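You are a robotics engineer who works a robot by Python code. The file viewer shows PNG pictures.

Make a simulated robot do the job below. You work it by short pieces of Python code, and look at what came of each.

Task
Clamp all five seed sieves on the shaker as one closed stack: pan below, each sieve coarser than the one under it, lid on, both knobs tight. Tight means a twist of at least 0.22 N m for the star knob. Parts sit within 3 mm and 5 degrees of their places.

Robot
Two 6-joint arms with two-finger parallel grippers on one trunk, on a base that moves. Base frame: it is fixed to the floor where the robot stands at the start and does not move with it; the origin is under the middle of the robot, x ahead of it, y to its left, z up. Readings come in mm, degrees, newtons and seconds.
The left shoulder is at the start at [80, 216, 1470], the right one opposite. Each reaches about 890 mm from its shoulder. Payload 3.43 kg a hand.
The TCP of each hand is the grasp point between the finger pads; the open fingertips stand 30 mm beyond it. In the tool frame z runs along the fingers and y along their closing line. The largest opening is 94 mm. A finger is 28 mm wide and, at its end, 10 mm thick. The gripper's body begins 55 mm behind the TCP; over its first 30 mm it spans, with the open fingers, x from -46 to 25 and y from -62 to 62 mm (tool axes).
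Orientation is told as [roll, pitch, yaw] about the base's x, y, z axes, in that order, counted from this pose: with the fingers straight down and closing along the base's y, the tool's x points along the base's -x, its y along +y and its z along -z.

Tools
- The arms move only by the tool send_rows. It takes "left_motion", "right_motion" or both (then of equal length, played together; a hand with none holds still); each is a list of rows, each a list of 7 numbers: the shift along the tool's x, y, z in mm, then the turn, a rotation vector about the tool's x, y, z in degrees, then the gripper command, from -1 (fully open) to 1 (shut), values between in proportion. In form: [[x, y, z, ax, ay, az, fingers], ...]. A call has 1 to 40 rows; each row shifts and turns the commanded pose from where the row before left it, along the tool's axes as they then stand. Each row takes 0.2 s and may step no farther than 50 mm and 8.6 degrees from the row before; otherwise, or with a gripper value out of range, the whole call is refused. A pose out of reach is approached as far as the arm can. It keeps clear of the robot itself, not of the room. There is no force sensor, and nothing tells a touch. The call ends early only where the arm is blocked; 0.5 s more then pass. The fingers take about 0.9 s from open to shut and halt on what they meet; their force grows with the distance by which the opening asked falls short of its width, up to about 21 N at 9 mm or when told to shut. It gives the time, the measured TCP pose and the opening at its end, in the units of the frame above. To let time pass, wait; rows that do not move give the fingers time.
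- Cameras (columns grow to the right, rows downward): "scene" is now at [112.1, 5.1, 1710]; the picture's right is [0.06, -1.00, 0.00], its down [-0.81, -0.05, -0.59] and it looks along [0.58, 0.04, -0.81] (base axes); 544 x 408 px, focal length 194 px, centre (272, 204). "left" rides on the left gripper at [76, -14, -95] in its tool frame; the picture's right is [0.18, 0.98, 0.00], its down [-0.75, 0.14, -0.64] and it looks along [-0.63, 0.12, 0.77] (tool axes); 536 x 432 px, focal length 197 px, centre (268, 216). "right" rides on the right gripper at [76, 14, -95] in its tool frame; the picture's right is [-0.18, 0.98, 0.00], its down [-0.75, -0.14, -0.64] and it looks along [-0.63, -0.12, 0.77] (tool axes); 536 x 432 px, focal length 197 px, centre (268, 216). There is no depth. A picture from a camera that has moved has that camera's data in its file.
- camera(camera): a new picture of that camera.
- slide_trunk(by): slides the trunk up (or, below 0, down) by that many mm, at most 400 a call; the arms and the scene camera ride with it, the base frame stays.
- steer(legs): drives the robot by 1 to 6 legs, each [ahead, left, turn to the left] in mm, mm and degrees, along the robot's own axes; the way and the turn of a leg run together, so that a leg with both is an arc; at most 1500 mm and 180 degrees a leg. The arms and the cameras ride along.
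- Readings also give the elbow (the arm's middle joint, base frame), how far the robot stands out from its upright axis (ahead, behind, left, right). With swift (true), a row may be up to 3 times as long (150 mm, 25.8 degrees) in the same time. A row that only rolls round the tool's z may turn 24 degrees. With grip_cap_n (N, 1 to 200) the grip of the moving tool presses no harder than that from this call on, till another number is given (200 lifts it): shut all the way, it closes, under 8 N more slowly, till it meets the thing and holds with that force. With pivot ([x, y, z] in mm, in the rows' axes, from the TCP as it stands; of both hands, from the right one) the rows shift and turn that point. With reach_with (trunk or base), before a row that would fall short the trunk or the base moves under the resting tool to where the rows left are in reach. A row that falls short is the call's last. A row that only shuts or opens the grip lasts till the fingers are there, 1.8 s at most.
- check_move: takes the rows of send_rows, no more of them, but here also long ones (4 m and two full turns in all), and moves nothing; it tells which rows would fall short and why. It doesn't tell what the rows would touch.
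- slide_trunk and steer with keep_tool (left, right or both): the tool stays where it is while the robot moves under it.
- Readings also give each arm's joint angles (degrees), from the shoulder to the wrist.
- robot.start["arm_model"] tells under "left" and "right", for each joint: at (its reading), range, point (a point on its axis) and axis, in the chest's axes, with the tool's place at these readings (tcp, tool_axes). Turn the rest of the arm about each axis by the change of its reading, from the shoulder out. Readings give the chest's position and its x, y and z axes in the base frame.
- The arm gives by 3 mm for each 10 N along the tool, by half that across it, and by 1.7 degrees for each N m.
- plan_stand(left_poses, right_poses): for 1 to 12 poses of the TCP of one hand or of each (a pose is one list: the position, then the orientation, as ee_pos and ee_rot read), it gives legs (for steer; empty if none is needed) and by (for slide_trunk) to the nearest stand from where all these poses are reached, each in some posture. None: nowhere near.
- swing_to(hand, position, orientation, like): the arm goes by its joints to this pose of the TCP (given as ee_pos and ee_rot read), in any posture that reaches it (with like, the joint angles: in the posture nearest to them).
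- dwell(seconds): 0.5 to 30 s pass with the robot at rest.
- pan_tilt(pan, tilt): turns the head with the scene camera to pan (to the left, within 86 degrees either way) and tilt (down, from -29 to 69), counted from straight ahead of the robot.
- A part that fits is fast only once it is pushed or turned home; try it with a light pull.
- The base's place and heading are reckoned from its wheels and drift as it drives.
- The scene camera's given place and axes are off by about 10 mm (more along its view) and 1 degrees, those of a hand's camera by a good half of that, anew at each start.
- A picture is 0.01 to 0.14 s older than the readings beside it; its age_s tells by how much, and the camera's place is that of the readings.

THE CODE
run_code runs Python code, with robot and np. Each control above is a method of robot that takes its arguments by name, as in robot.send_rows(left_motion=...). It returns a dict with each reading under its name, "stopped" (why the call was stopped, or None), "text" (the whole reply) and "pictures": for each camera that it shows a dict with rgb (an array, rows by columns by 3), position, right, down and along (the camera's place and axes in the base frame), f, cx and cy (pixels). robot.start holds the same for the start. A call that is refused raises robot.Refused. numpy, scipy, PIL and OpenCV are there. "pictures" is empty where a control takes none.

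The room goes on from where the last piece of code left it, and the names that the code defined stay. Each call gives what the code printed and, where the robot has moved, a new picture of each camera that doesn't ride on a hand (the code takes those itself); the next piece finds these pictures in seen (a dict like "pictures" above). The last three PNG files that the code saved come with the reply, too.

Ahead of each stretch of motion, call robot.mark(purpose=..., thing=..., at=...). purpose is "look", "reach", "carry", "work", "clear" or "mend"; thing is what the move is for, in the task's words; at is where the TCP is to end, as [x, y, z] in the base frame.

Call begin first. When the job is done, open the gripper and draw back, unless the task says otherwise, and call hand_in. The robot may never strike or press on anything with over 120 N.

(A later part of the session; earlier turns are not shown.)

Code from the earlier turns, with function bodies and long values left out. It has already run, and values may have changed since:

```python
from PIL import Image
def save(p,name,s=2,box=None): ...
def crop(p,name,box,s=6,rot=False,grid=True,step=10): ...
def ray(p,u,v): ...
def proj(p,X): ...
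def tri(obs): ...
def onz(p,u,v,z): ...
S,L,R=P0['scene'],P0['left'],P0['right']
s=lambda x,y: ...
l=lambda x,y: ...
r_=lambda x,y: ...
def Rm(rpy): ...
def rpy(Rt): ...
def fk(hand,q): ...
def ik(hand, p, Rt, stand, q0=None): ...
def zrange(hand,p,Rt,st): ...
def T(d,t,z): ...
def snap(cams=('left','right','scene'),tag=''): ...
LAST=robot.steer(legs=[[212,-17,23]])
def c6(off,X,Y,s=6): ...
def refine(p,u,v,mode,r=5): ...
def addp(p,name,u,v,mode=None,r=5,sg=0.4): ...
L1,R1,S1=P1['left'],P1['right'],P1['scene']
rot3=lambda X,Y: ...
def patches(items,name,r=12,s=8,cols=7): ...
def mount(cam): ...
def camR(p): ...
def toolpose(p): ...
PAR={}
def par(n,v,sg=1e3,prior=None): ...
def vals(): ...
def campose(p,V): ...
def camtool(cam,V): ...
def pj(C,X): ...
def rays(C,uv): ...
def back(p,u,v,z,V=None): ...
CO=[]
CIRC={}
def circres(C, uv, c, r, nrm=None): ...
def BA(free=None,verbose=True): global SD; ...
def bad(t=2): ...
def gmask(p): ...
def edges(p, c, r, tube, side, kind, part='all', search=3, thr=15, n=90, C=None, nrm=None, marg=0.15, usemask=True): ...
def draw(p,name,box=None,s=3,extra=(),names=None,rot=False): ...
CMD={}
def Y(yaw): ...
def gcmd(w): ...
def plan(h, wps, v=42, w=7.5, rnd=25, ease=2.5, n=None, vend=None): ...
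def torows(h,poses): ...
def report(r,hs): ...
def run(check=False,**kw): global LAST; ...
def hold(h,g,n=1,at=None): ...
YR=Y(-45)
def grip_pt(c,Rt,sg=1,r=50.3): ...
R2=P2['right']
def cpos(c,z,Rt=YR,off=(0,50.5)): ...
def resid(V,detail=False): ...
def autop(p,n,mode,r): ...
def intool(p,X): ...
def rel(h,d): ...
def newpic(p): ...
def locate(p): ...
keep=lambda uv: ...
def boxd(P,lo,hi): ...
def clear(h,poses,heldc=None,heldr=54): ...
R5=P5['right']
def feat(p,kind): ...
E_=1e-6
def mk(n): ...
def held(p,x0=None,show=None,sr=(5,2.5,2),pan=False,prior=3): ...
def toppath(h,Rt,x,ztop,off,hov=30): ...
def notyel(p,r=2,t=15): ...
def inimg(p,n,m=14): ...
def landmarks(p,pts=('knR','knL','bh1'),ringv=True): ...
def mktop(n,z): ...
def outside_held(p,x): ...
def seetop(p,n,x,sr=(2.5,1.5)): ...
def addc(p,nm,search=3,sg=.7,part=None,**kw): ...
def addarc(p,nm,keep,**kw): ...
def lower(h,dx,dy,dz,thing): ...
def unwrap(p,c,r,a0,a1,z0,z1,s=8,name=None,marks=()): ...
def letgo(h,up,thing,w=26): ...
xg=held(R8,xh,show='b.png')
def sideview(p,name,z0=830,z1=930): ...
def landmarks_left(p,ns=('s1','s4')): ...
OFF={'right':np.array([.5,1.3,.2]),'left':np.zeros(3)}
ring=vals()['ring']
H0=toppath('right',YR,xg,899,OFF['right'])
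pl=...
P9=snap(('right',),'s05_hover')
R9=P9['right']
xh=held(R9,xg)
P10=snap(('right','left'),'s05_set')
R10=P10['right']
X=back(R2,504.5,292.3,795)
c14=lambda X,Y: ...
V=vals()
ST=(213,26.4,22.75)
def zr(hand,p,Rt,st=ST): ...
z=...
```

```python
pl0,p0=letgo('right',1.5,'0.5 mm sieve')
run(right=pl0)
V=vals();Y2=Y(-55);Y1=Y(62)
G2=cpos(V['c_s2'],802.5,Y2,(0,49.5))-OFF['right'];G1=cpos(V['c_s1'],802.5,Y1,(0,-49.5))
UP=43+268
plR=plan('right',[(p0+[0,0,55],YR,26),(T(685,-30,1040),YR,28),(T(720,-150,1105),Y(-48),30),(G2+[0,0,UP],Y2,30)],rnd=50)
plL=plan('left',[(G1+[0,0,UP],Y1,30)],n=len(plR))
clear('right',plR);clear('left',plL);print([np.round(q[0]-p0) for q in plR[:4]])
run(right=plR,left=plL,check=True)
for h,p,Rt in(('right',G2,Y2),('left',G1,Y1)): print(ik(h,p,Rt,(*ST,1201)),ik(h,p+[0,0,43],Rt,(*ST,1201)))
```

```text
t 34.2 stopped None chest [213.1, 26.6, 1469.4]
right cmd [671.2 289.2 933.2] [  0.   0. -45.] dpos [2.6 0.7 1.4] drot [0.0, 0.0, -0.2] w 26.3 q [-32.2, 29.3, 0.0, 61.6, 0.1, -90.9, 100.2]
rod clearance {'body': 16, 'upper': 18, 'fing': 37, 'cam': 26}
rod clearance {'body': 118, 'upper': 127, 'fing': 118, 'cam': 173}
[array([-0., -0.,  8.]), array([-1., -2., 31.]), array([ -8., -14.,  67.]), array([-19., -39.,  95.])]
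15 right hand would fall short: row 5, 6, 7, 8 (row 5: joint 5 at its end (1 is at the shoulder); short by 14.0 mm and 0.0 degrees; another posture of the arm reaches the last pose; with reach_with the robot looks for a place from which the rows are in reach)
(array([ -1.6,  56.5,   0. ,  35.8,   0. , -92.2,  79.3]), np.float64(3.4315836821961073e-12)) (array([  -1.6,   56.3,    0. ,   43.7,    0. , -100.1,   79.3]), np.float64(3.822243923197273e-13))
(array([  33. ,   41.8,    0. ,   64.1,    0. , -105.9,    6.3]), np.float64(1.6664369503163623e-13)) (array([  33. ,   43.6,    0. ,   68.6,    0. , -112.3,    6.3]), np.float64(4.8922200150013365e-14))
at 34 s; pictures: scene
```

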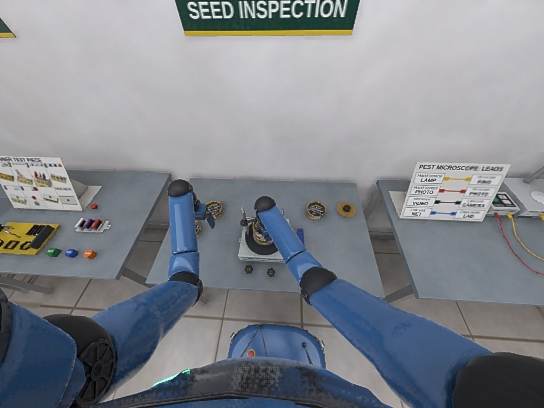

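```python
plR=plan('right',[(p0+[0,0,48],YR,26),(T(668,-5,985),YR,28),(T(668,-170,990),YR,30),(T(810,-250,1065),Y(-52),30),(G2+[0,0,UP],Y2,30)],rnd=45)
plL=plan('left',[(G1+[0,0,UP],Y1,30)],n=len(plR))
clear('right',plR);print([np.round(q[0]-p0) for q in plR[:4]])
a=robot.check_move(right_motion=torows('right',plR),left_motion=torows('left',plL))['text'];print(a)
if 'every row' in a:
    robot.mark(purpose='reach',thing='1 mm and 2 mm sieves',at=G2.tolist())
    run(right=plR,left=plL)
    Pa=snap(('right','left'),'s2_high')
    def trunk(by):
        global LAST
        z0=LAST['chest position'][2];LAST=robot.slide_trunk(by=by);dz=LAST['chest position'][2]-z0
        for h in CMD: CMD[h]=(CMD[h][0]+[0,0,dz],CMD[h][1])
        report(LAST,['left','right'])
    trunk(-268)
    Pb=snap(('right','left','scene'),'s2_above')
    draw(Pb['right'],'a.png',names=['s2_to','s2_bo','lid_to','lidk_d'],rot=True);draw(Pb['left'],'b.png',names=['s1_to','s1_bo','s4_to'],rot=True)
```

```text
rod clearance {'body': 23, 'upper': 19, 'fing': 55, 'cam': 26}
[array([-0., -0.,  8.]), array([-4., -2., 32.]), array([-32., -21.,  50.]), array([-43., -57.,  52.])]
every row is in reach
t 38.4 stopped None chest [213.3, 26.6, 1469.4]
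left cmd [ 532.7  739.2 1113.5] [ 0.  0. 62.] dpos [2.8 0.7 0.1] drot [-0.09, 0.05, 0.0] w 30.6 q [32.8, 44.0, 0.0, 67.7, 0.0, -111.8, 6.4]
right cmd [ 954.3  122.4 1113.3] [  0.   0. -55.] dpos [ 1.2 -0.7 -2. ] drot [-0.06, 0.08, -0.1] w 30.2 q [-1.5, 56.7, 0.0, 42.8, 0.0, -99.6, 79.3]
t 42.3 stopped None chest [212.1, 24.8, 1203.0]
left cmd [532.7 739.2 847.1] [ 0.  0. 62.] dpos [ 1.  -0.2 -1.3] drot [-0.09, 0.05, 0.0] w 30.6 q [32.8, 43.9, 0.0, 68.1, 0.0, -112.0, 6.5]
right cmd [954.3 122.4 846.9] [  0.   0. -55.] dpos [ 1.  -0.7 -3.1] drot [-0.06, 0.08, -0.1] w 30.2 q [-1.5, 56.7, 0.0, 42.7, 0.0, -99.5, 79.3]
at 42 s; pictures: scene, a.png, b.png
```

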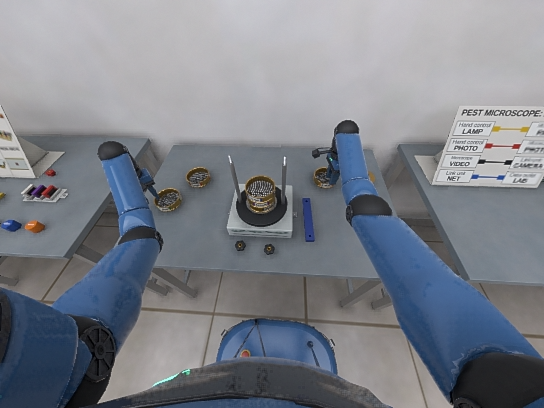

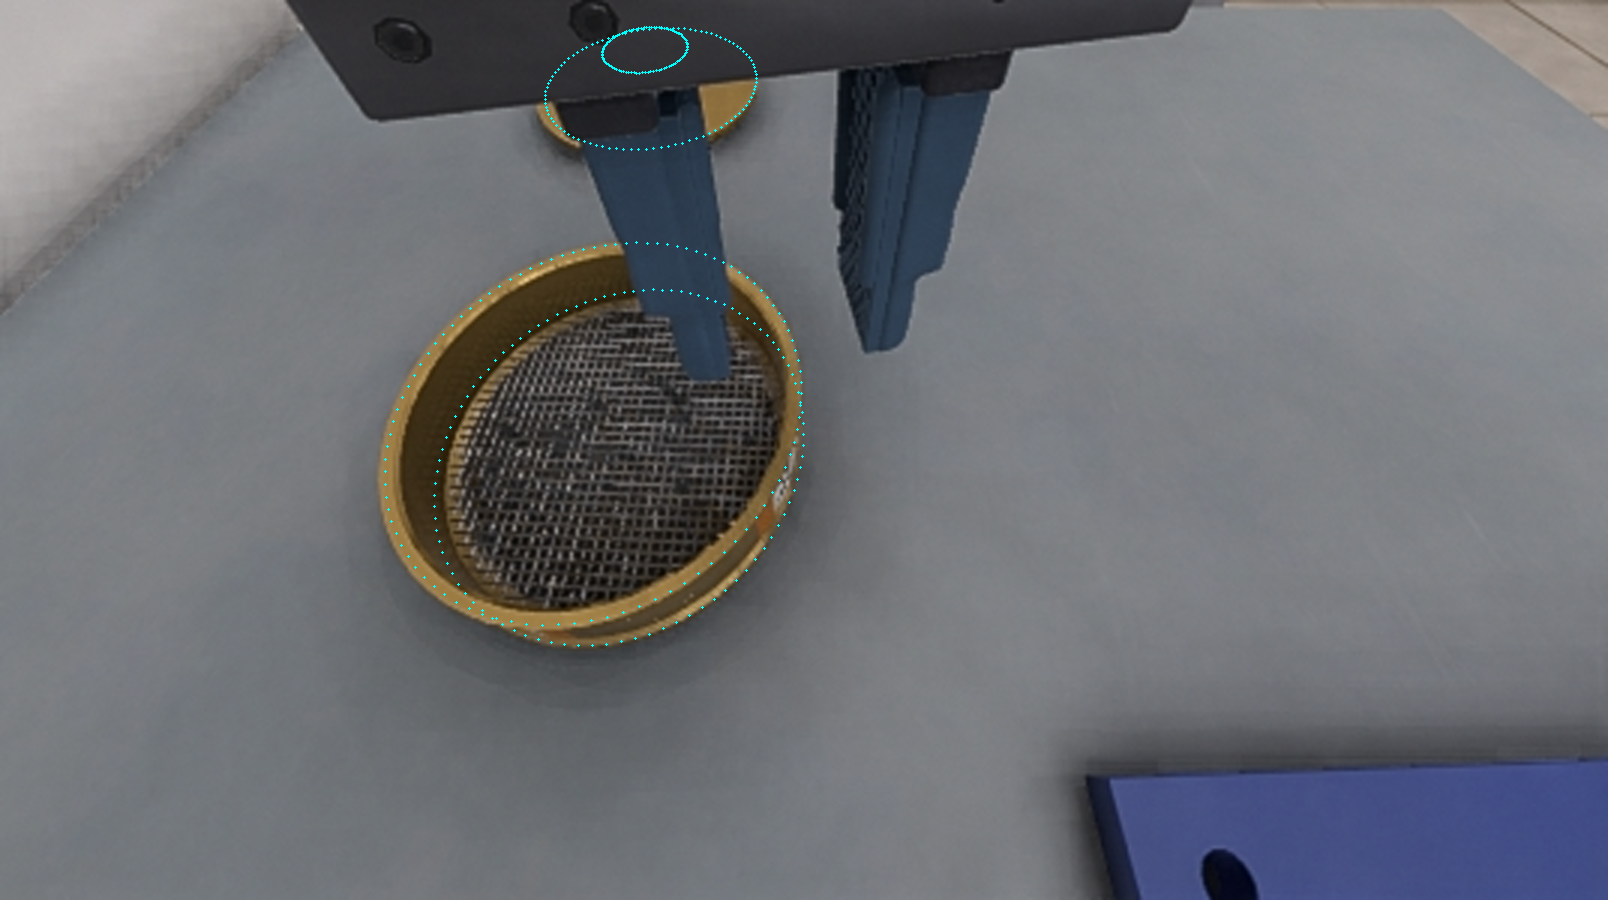

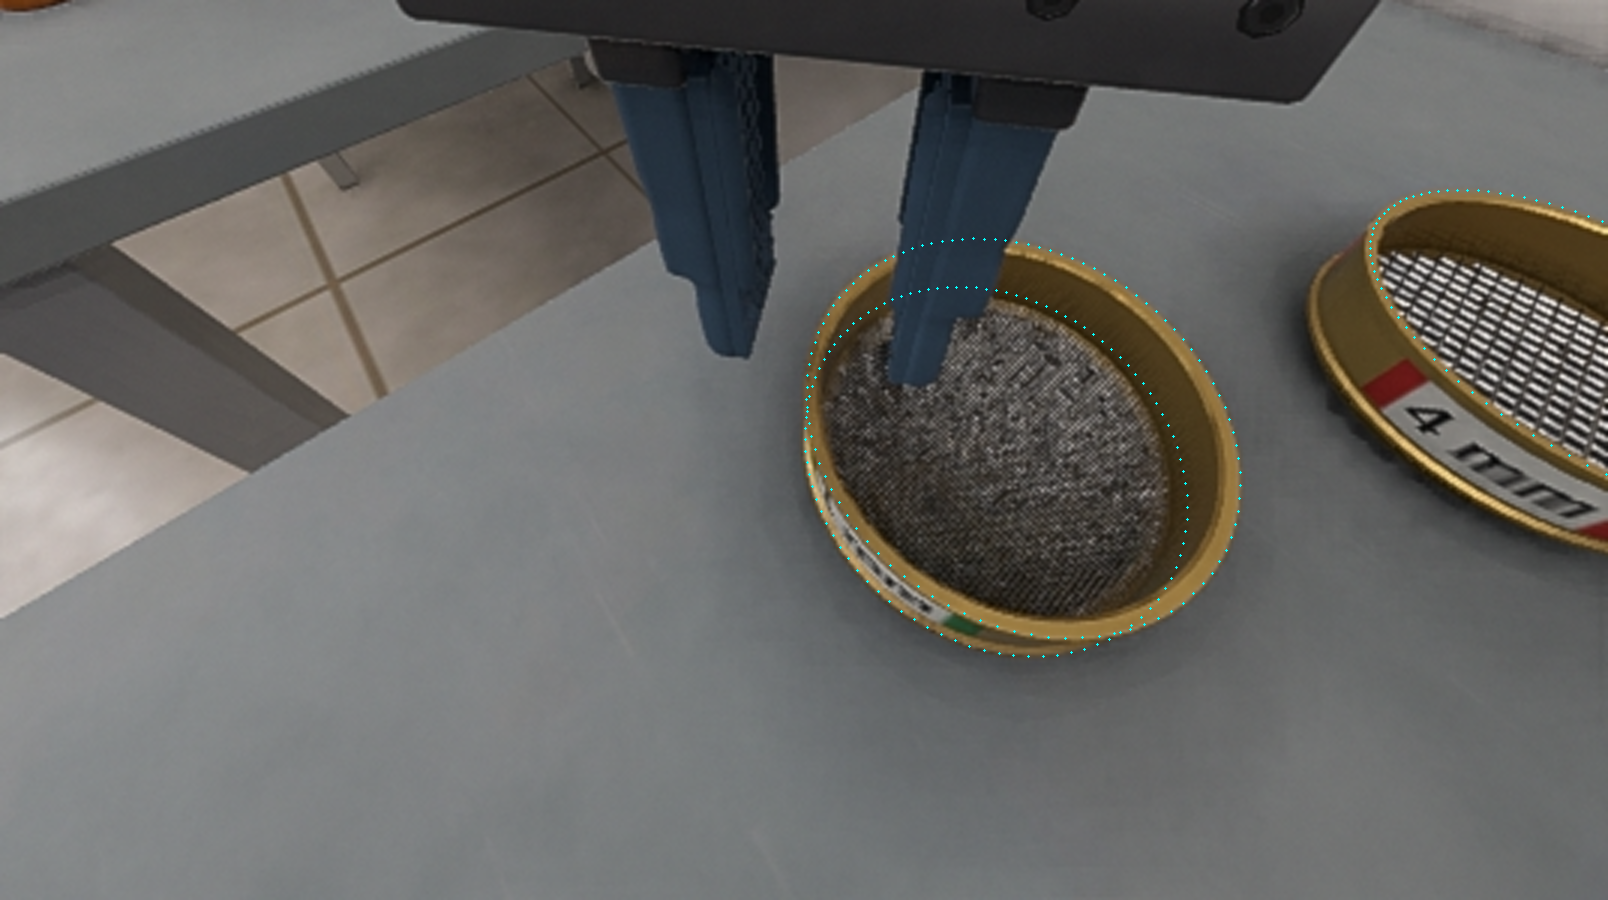

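```python
V=vals()
xR=held(Pb['right'],np.r_[intool(Pb['right'],np.r_[V['c_s2'],V['rim'][2]]),0,0],prior=300)
xL=held(Pb['left'],np.r_[intool(Pb['left'],np.r_[V['c_s1'],V['rim'][2]]),0,0],prior=300)
gR=rel('right',[xR[0],xR[1]-49.4,xR[2]-6.8]);gL=rel('left',[xL[0],xL[1]+49.4,xL[2]-6.8]);print(gR,gL)
robot.mark(purpose='reach',thing='1 mm and 2 mm sieves',at=gR.tolist())
plR=plan('right',[(gR,None,24)],v=22);plL=plan('left',[(gL,None,24)],n=len(plR))
run(right=plR+[(gR,Y2,0)],left=plL+[(gL,Y1,0)])
Pc=snap(('right','left'),'s2_grip')
xR=held(Pc['right'],show='a.png');xL=held(Pc['left'],[0,-49.4,7,0,0],show='b.png')
ims=[]
for p in (L,L1,Pa['left'],Pb['left'],Pc['left']):
    ims.append(unwrap(p,V['c_s1'],52.5,170,290,760,800,s=6))
Image.fromarray(np.vstack(ims)).save('c.png')
```

```text
held top [ 1.3 51.  48.3] tilt [0. 0.] rms 0.16 [123, 30] flange [ 1.3 50.9 76.3] skirt [ 1.3 50.9 83.3]
held top [  1.1 -48.1  49.6] tilt [-0. -0.] rms 0.16 [124, 28] flange [  1.1 -48.   77.6] skirt [  1.1 -48.   84.6]
[954.8 124.3 805.4] [531.  738.8 804.3]
t 44.7 stopped None chest [212.2, 24.8, 1203.0]
left cmd [531.  738.8 804.3] [ 0.  0. 62.] dpos [ 2.2 -0.5 -2.7] drot [-0.18, 0.09, -0.0] w 4.8 q [32.9, 41.9, 0.0, 63.7, 0.0, -105.8, 6.4]
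right cmd [954.8 124.3 805.4] [  0.   0. -55.] dpos [ 1.5  0.3 -3.8] drot [-0.2, 0.11, -0.2] w 4.6 q [-1.6, 58.0, 0.0, 32.6, 0.0, -90.7, 79.5]
held top [-0.2 49.5  5.6] tilt [-0.1  0.2] rms 0.16 [100, 30] flange [-0.1 49.4 33.6] skirt [-0.1 49.4 40.6]
held top [  1.6 -49.9   5.8] tilt [-0.   0.2] rms 0.18 [108, 28] flange [  1.6 -50.   33.8] skirt [  1.6 -50.   40.8]
at 45 s; pictures: scene, a.png, b.png, c.png
```

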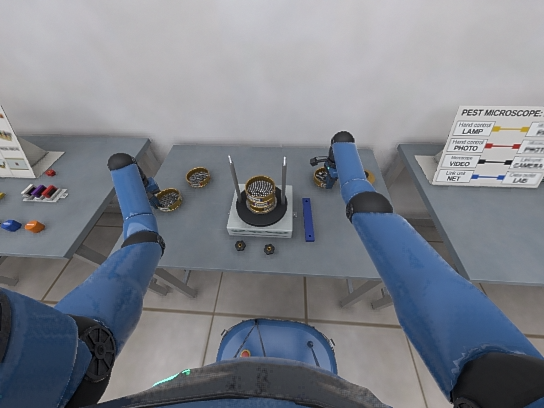

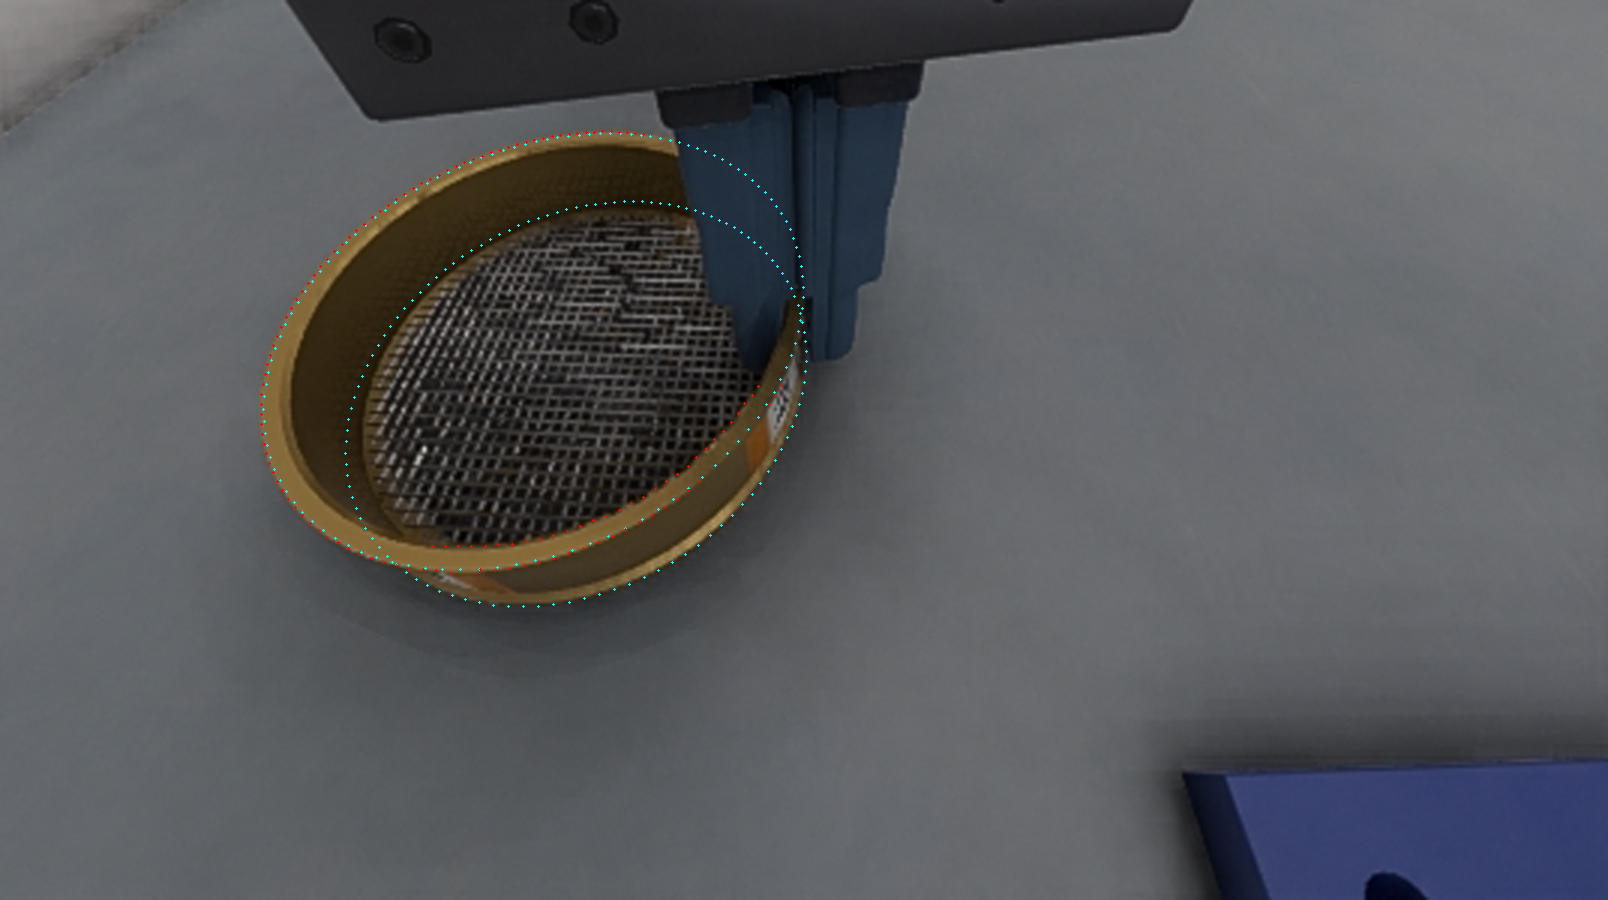

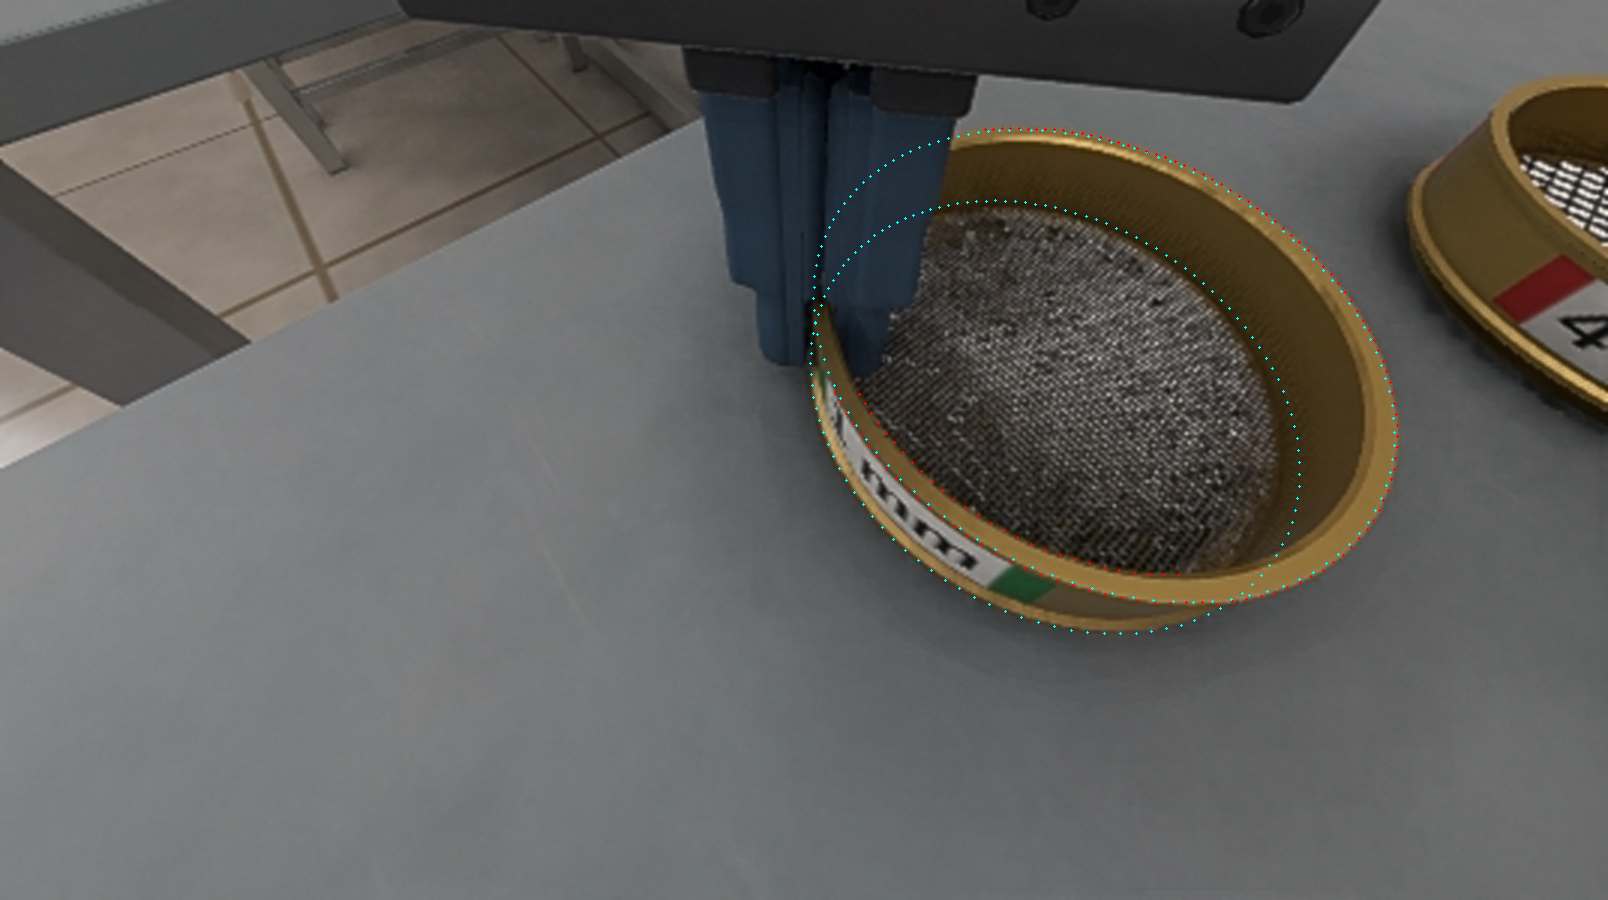

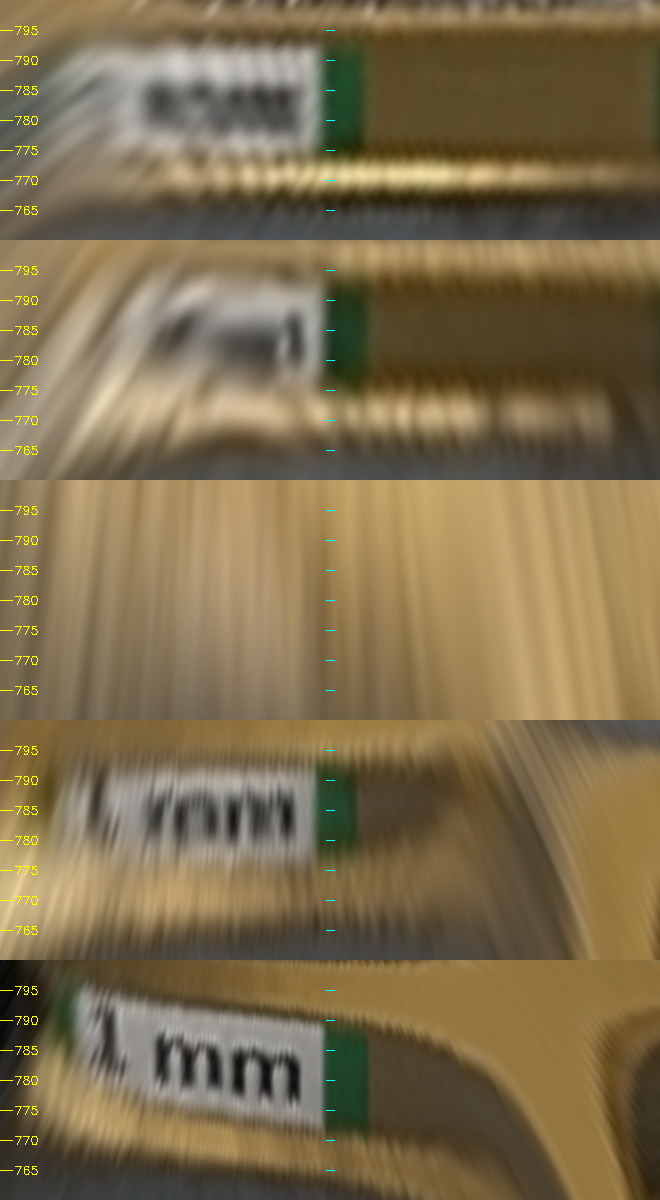

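```python
robot.mark(purpose='carry',thing='1 mm and 2 mm sieves',at=(gL+[0,0,298]).tolist())
trunk(298)
YL=Y(91);ring=vals()['ring'];OFF['left']=np.array([2,0,-1.])
H0=toppath('left',YL,xL,927.6,OFF['left']);z=H0[2];o=xL[:2]
pl=plan('left',[(cpos(T(700,230,0),z+40,Y(80),o),Y(80),0),(cpos(T(665,85,0),z+12,YL,o),YL,0),(cpos(T(720,24,0),z+5,YL,o),YL,0),(H0,YL,0)],rnd=50)
clear('left',pl,o)
a=robot.check_move(left_motion=torows('left',pl))['text'];print(a)
if 'every row' in a:
    robot.mark(purpose='carry',thing='1 mm sieve',at=(H0-[0,0,30]).tolist())
    run(left=pl)
    Pd=snap(('left','right'),'s1_hover');Ld=Pd['left']
    xh=held(Ld,xL);held(Pd['right'],xR);landmarks(Ld);mktop('k2',927.6);PAR['t_k2'][2][2]=.4;seetop(Ld,'k2',xh)
    draw(Ld,'a.png',box=(76,0,336,200),s=6,rot=True)
```

```text
t 49.1 stopped None chest [212.4, 26.5, 1497.9]
left cmd [ 531.   738.8 1099.2] [ 0.  0. 62.] dpos [ 2.9  0.4 -1.1] drot [-0.13, 0.18, -0.0] w 5.0 q [32.8, 42.1, 0.0, 64.0, -0.1, -106.2, 6.4]
right cmd [ 954.8  124.3 1100.3] [  0.   0. -55.] dpos [ 3.2  0.7 -0.8] drot [-0.01, 0.36, -0.2] w 4.5 q [-1.7, 58.1, 0.0, 32.7, 0.0, -91.1, 79.5]
rod clearance {'body': 20, 'upper': 22, 'fing': 52, 'cam': 35, 'held': 20}
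every row is in reach
t 52.8 stopped None chest [212.5, 26.0, 1496.5]
left cmd [654.4 324.6 992.4] [ 0.  0. 91.] dpos [ 2.1 -0.8  0.5] drot [0.1, 0.2, 0.3] w 5.0 q [-14.3, 17.1, 0.0, 86.1, 0.0, -103.3, 82.8]
held top [  1.7 -49.7   5.7] tilt [-0.  -0.1] rms 0.23 [103, 28] flange [  1.7 -49.7  33.7] skirt [  1.7 -49.7  40.7]
held top [-0.1 49.4  5.8] tilt [-0.2  0.4] rms 0.16 [99, 27] flange [-0.  49.2 33.8] skirt [ 0.  49.2 40.8]
knR [-0.7  0.9]
knL [-0.5  0.4]
pic corr [-0.42, -1.29, 0.55, 0.01, -0.0, -0.08] [0.47, 0.46, 0.47, 0.1, 0.1, 0.09]
pic corr [-0.38, -1.21, 0.37, -0.01, 0.01, -0.09] [0.47, 0.46, 0.48, 0.1, 0.1, 0.09]
k2 [707.8 324.4 927.5] [0.3 0.3 0.4] in tool [ -0.2 -51.1  65.1] ring axis in tool [  0.4 -49.6  65.1]
at 53 s; pictures: scene, a.png
```

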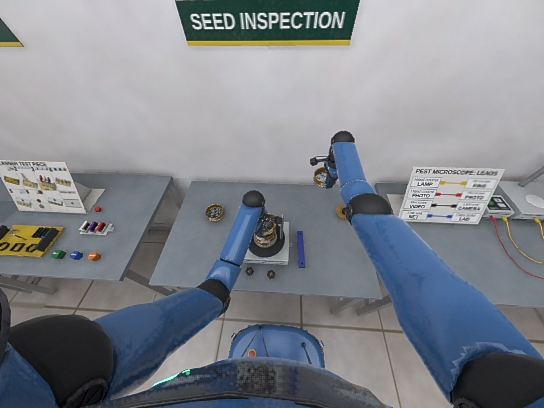

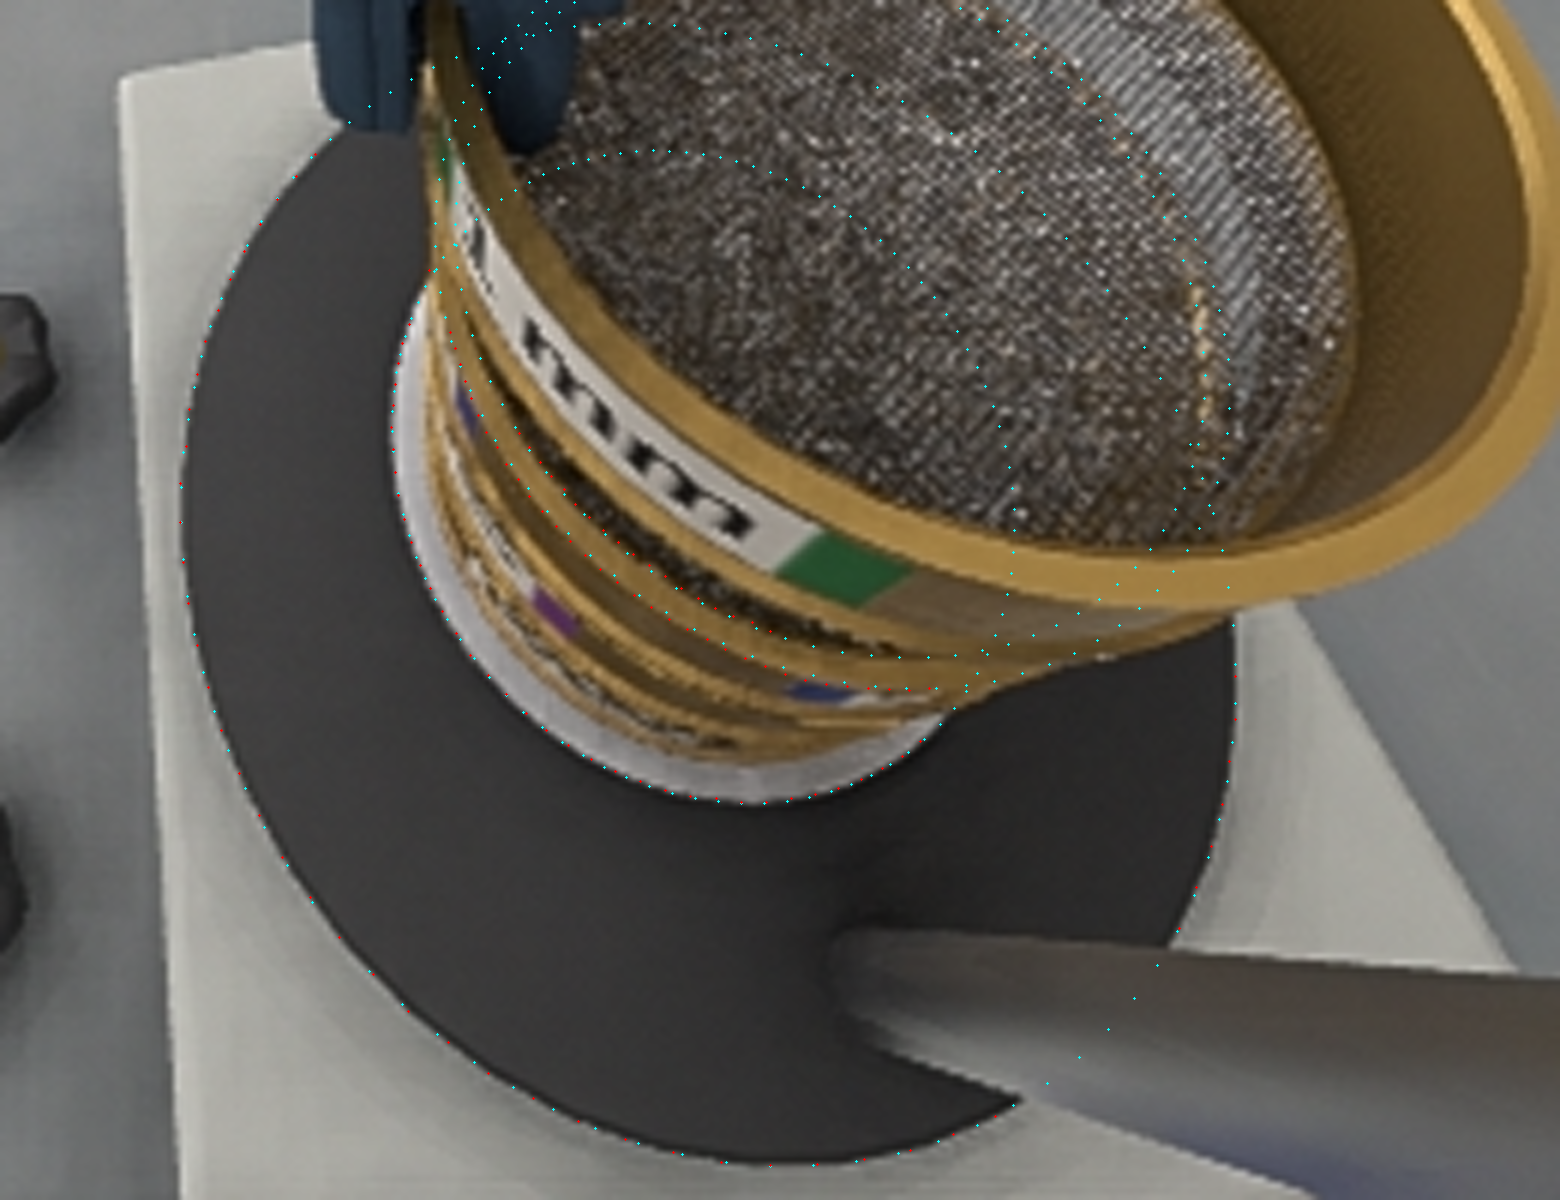

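```python
lower('left',-1.7,-.7,31.8,'1 mm sieve')
Pe=snap(('left','right','scene'),'s1_set');Le=Pe['left']
xs=held(Le,xh,show='b.png');landmarks(Le);print('below top in tool',intool(Le,vals()['t_k2']))
crop(Pe['right'],'a.png',(0,0,536,300),3,rot=True)
```

```text
t 54.3 stopped None chest [212.3, 25.9, 1496.5]
left cmd [655.1 326.3 960.6] [ 0.  0. 91.] dpos [ 3.6 -1.3  0.9] drot [-0.1, -0.0, 0.2] w 5.0 q [-13.9, 16.9, 0.0, 80.7, 0.1, -97.7, 82.4]
held top [  1.7 -49.8   5.7] tilt [-0.1  0. ] rms 0.2 [105, 28] flange [  1.8 -49.8  33.7] skirt [  1.8 -49.8  40.7]
knR [0.5 0.2]
knL [ 0.5 -0.1]
pic corr [0.64, -0.64, 0.6, 0.06, -0.03, -0.12] [0.42, 0.41, 0.4, 0.1, 0.09, 0.08]
pic corr [0.64, -0.63, 0.62, 0.06, -0.04, -0.11] [0.42, 0.41, 0.41, 0.1, 0.09, 0.08]
below top in tool [  2.2 -49.9  34.4]
at 54 s; pictures: scene, b.png, a.png
```

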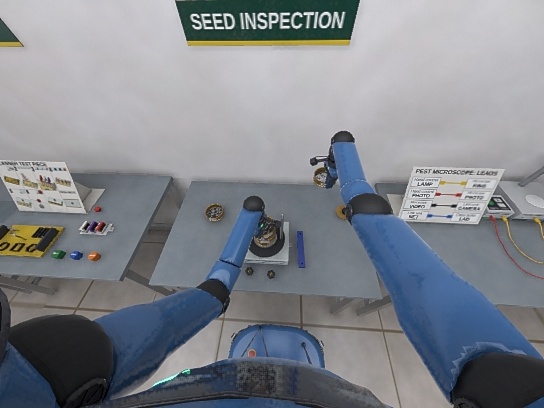

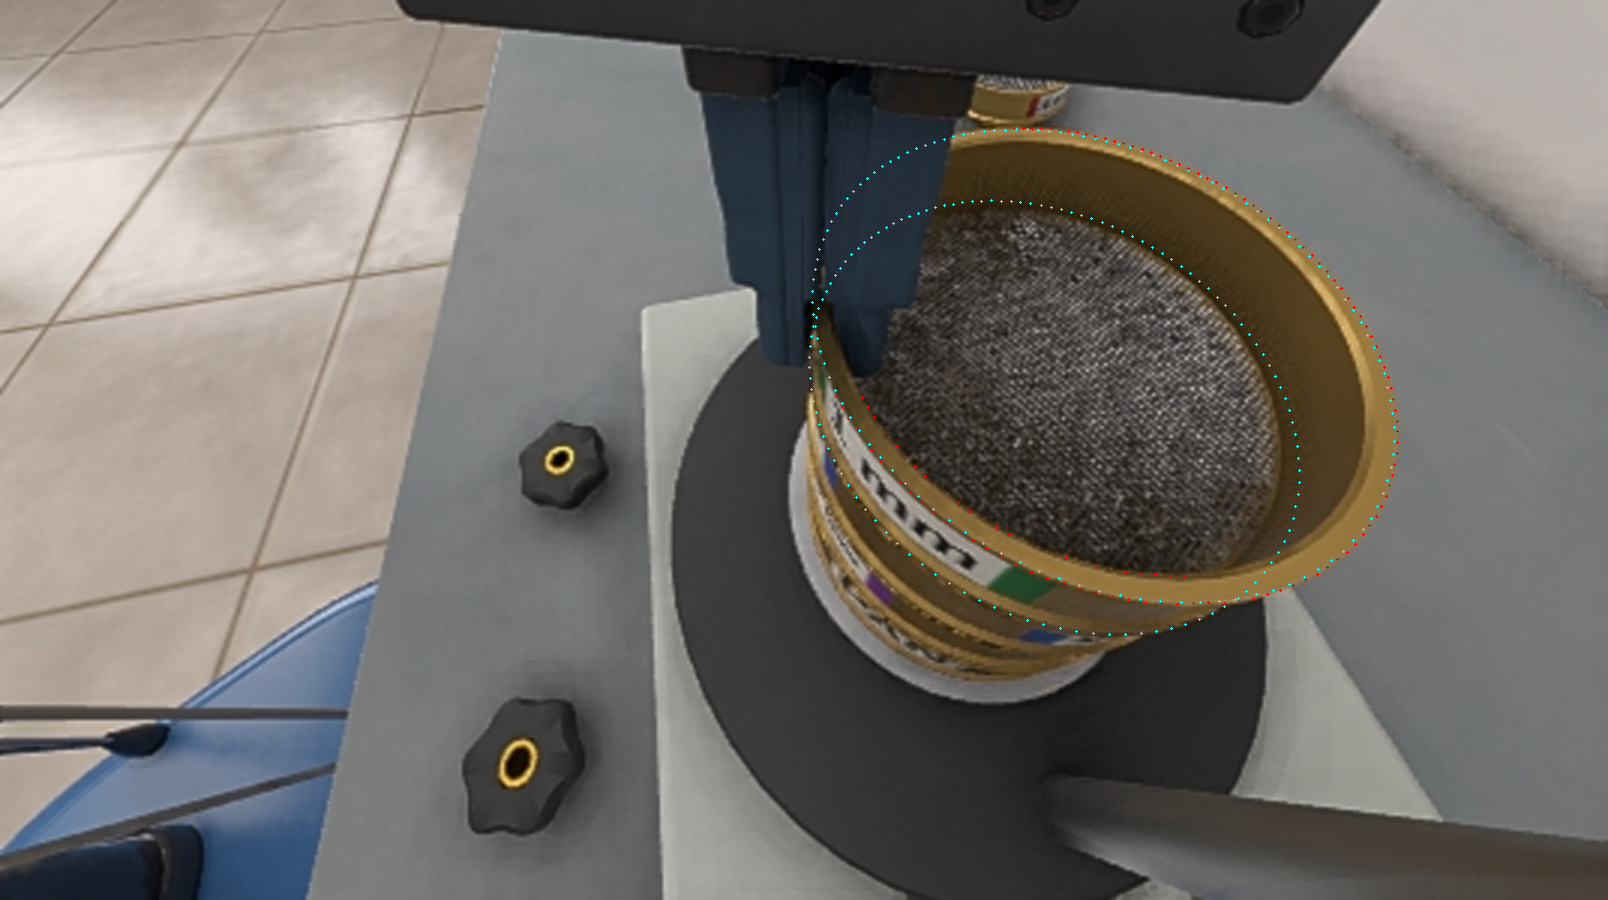

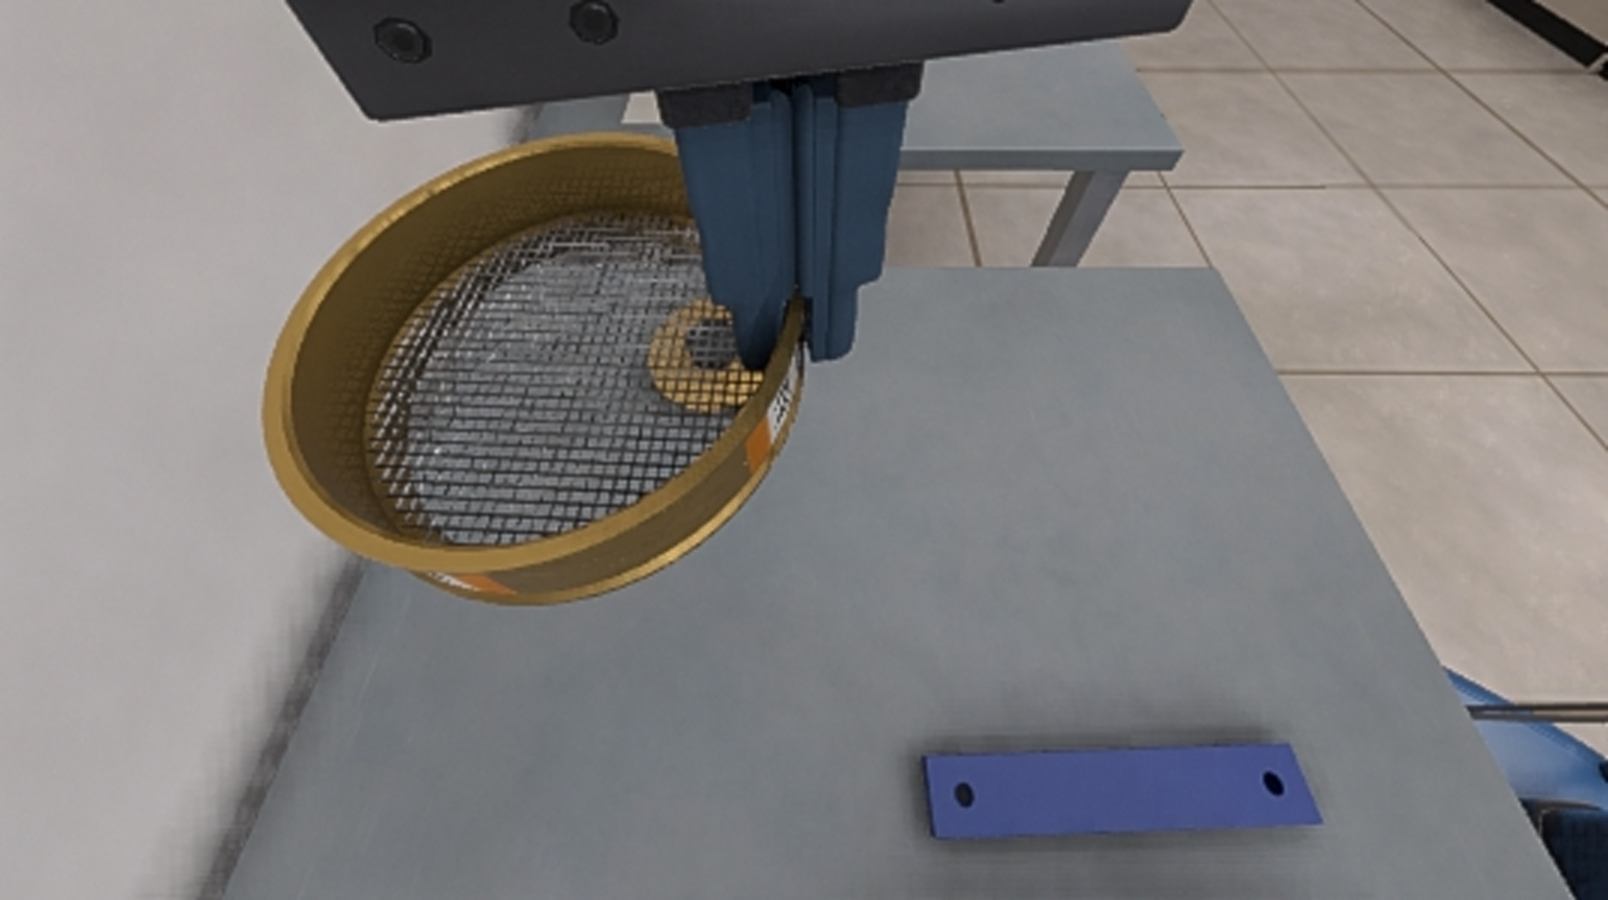

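```python
pl0,p0=letgo('left',.6,'1 mm sieve')
run(left=pl0)
V=vals();Y4=Y(115);G4=cpos(V['c_s4'],802.5,Y4,(0,-49.5))-OFF['left']
plL=plan('left',[(p0+[0,0,48],YL,26),(T(668,50,1012),YL,28),(T(668,200,1020),Y(96),30),(T(800,290,1095),Y(108),30),(G4+[0,0,43+293],Y4,30)],rnd=45)
OFF['right']=np.array([1.8,.7,-.5])
H0=toppath('right',YR,xR,955.8,OFF['right']);z=H0[2]
plR=plan('right',[(cpos(T(720,-190,0),z+12),YR,0),(cpos(T(665,-40,0),z+8),YR,0),(cpos(T(720,20,0),z+5),YR,0),(H0,YR,0)],rnd=50)
plR=hold('right',0,2)+plR
clear('left',plL);clear('right',plR,xR[:2]);print(len(plL),len(plR),[round(np.linalg.norm(a[0]-b[0])) for a,b in zip(plL,plR)])
n=max(len(plL),len(plR));plL+=plL[-1:]*(n-len(plL));plR+=plR[-1:]*(n-len(plR))
a=robot.check_move(right_motion=torows('right',plR),left_motion=torows('left',plL))['text'];print(a)
if 'every row' in a:
    robot.mark(purpose='carry',thing='2 mm sieve',at=(H0-[0,0,30]).tolist())
    run(left=plL,right=plR)
    Pf=snap(('left','right'),'s2_hover');Rf=Pf['right']
    xh=held(Rf,xR);landmarks(Rf);mktop('k3',955.8);PAR['t_k3'][2][2]=.5;seetop(Rf,'k3',xh)
    draw(Rf,'a.png',box=(200,0,460,200),s=6,rot=True)
```

```text
t 55.2 stopped None chest [212.5, 25.9, 1496.5]
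left cmd [655.1 326.3 961.2] [ 0.  0. 91.] dpos [ 1.3 -0.8  1. ] drot [-0.1, -0.0, 0.2] w 26.0 q [-14.0, 16.8, 0.0, 81.0, 0.1, -97.8, 82.5]
rod clearance {'body': 18, 'upper': 14, 'fing': 50, 'cam': 30}
rod clearance {'body': 27, 'upper': 45, 'fing': 56, 'cam': 48, 'held': 21}
15 18 [385, 379, 393, 412, 420, 434, 447, 452, 465, 477, 478, 480, 486, 474, 443]
every row is in reach
t 59.2 stopped None chest [212.3, 26.1, 1496.5]
left cmd [ 692.8  664.6 1139.5] [  0.   0. 115.] dpos [1.8 1.2 1.8] drot [0.05, 0.13, 0.0] w 29.6 q [17.0, 56.1, 0.0, 44.3, -0.1, -100.4, 75.2]
right cmd [ 669.4  288.2 1019.9] [  0.   0. -45.] dpos [ 0.4  0.6 -0.2] drot [0.0, 0.0, -0.2] w 4.5 q [-32.4, 28.5, 0.0, 73.1, 0.0, -101.6, 100.3]
held top [-0.2 49.6  5.9] tilt [-0.1  0.3] rms 0.15 [95, 29] flange [-0.1 49.4 33.9] skirt [-0.1 49.4 40.9]
knR [0.  0.2]
knL [ 0.1 -0.1]
bh1 [0.2 0.2]
pic corr [-0.21, -0.24, -0.56, -0.0, -0.0, -0.03] [0.49, 0.52, 0.48, 0.09, 0.09, 0.08]
pic corr [-0.21, -0.24, -0.57, -0.0, -0.0, -0.03] [0.49, 0.52, 0.48, 0.09, 0.09, 0.08]
k3 [707.5 325.1 955.8] [0.4 0.4 0.5] in tool [-1.4 53.3 64.1] ring axis in tool [-1.4 51.6 64.1]
at 59 s; pictures: scene, a.png
```

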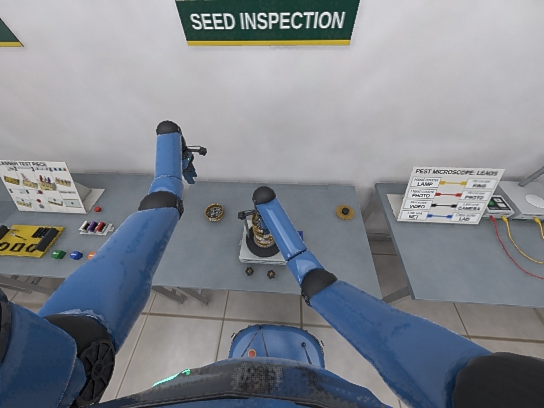

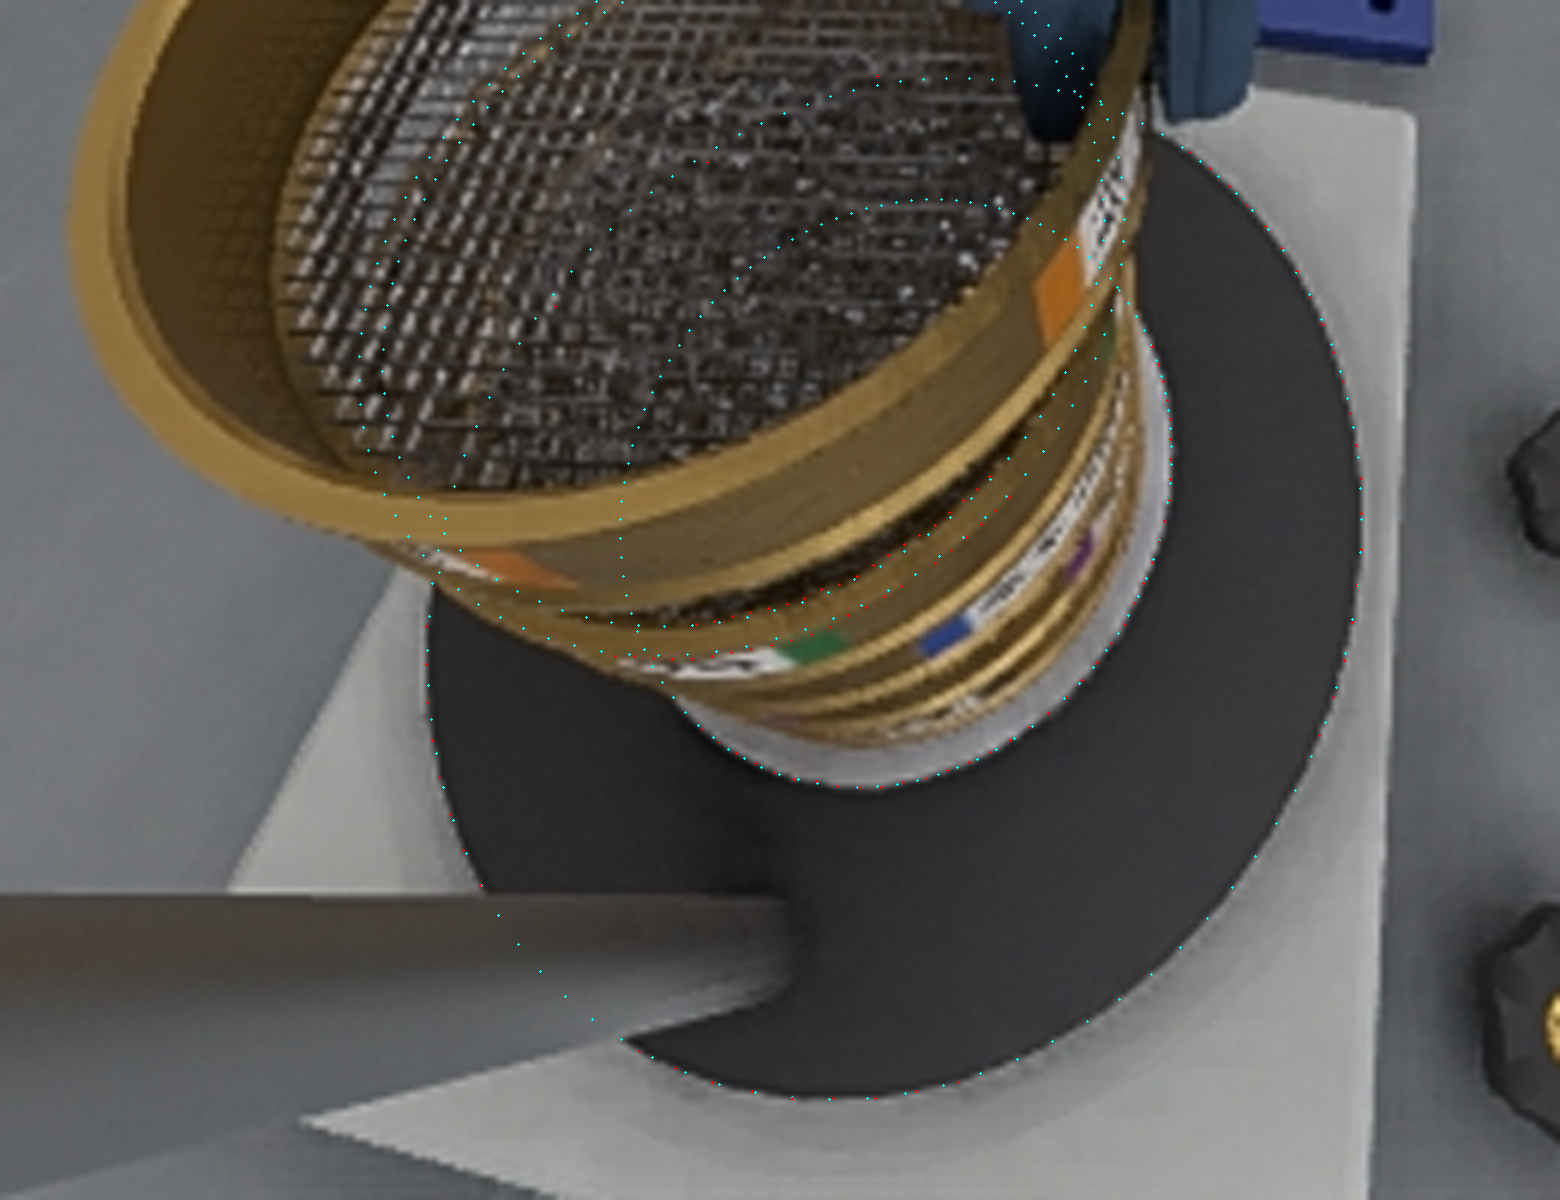

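```python
lower('right',-1.2,2.9,30.8,'2 mm sieve')
Ph=snap(('right','left'),'s2_set');Rh=Ph['right']
xs=held(Rh,xh,show='b.png');landmarks(Rh);print('below top in tool',intool(Rh,vals()['t_k3']),intool(Rh,vals()['ring']))
crop(Ph['left'],'a.png',(0,0,536,300),3,rot=True)
```

```text
t 60.4 stopped None chest [212.2, 26.0, 1496.5]
right cmd [672.3 289.4 989.1] [  0.   0. -45.] dpos [1.1 0.3 1.5] drot [0.07, -0.07, -0.2] w 4.5 q [-32.1, 29.0, 0.0, 67.1, 0.0, -96.0, 100.0]
held top [-0.1 49.5  5.8] tilt [-0.2  0.2] rms 0.15 [96, 29] flange [-0.1 49.4 33.8] skirt [-0.  49.4 40.8]
knR [ 0.1 -0.6]
knL [ 0.2 -0.7]
bh1 [ 0.1 -0.3]
pic corr [0.13, -0.52, 0.49, -0.02, -0.01, 0.0] [0.44, 0.47, 0.42, 0.09, 0.09, 0.08]
pic corr [0.18, -0.51, 0.49, -0.02, -0.0, 0.0] [0.44, 0.47, 0.42, 0.09, 0.09, 0.08]
below top in tool [ 0.4 48.9 34.2] [  0.4  47.2 146.4]
at 60 s; pictures: scene, b.png, a.png
```

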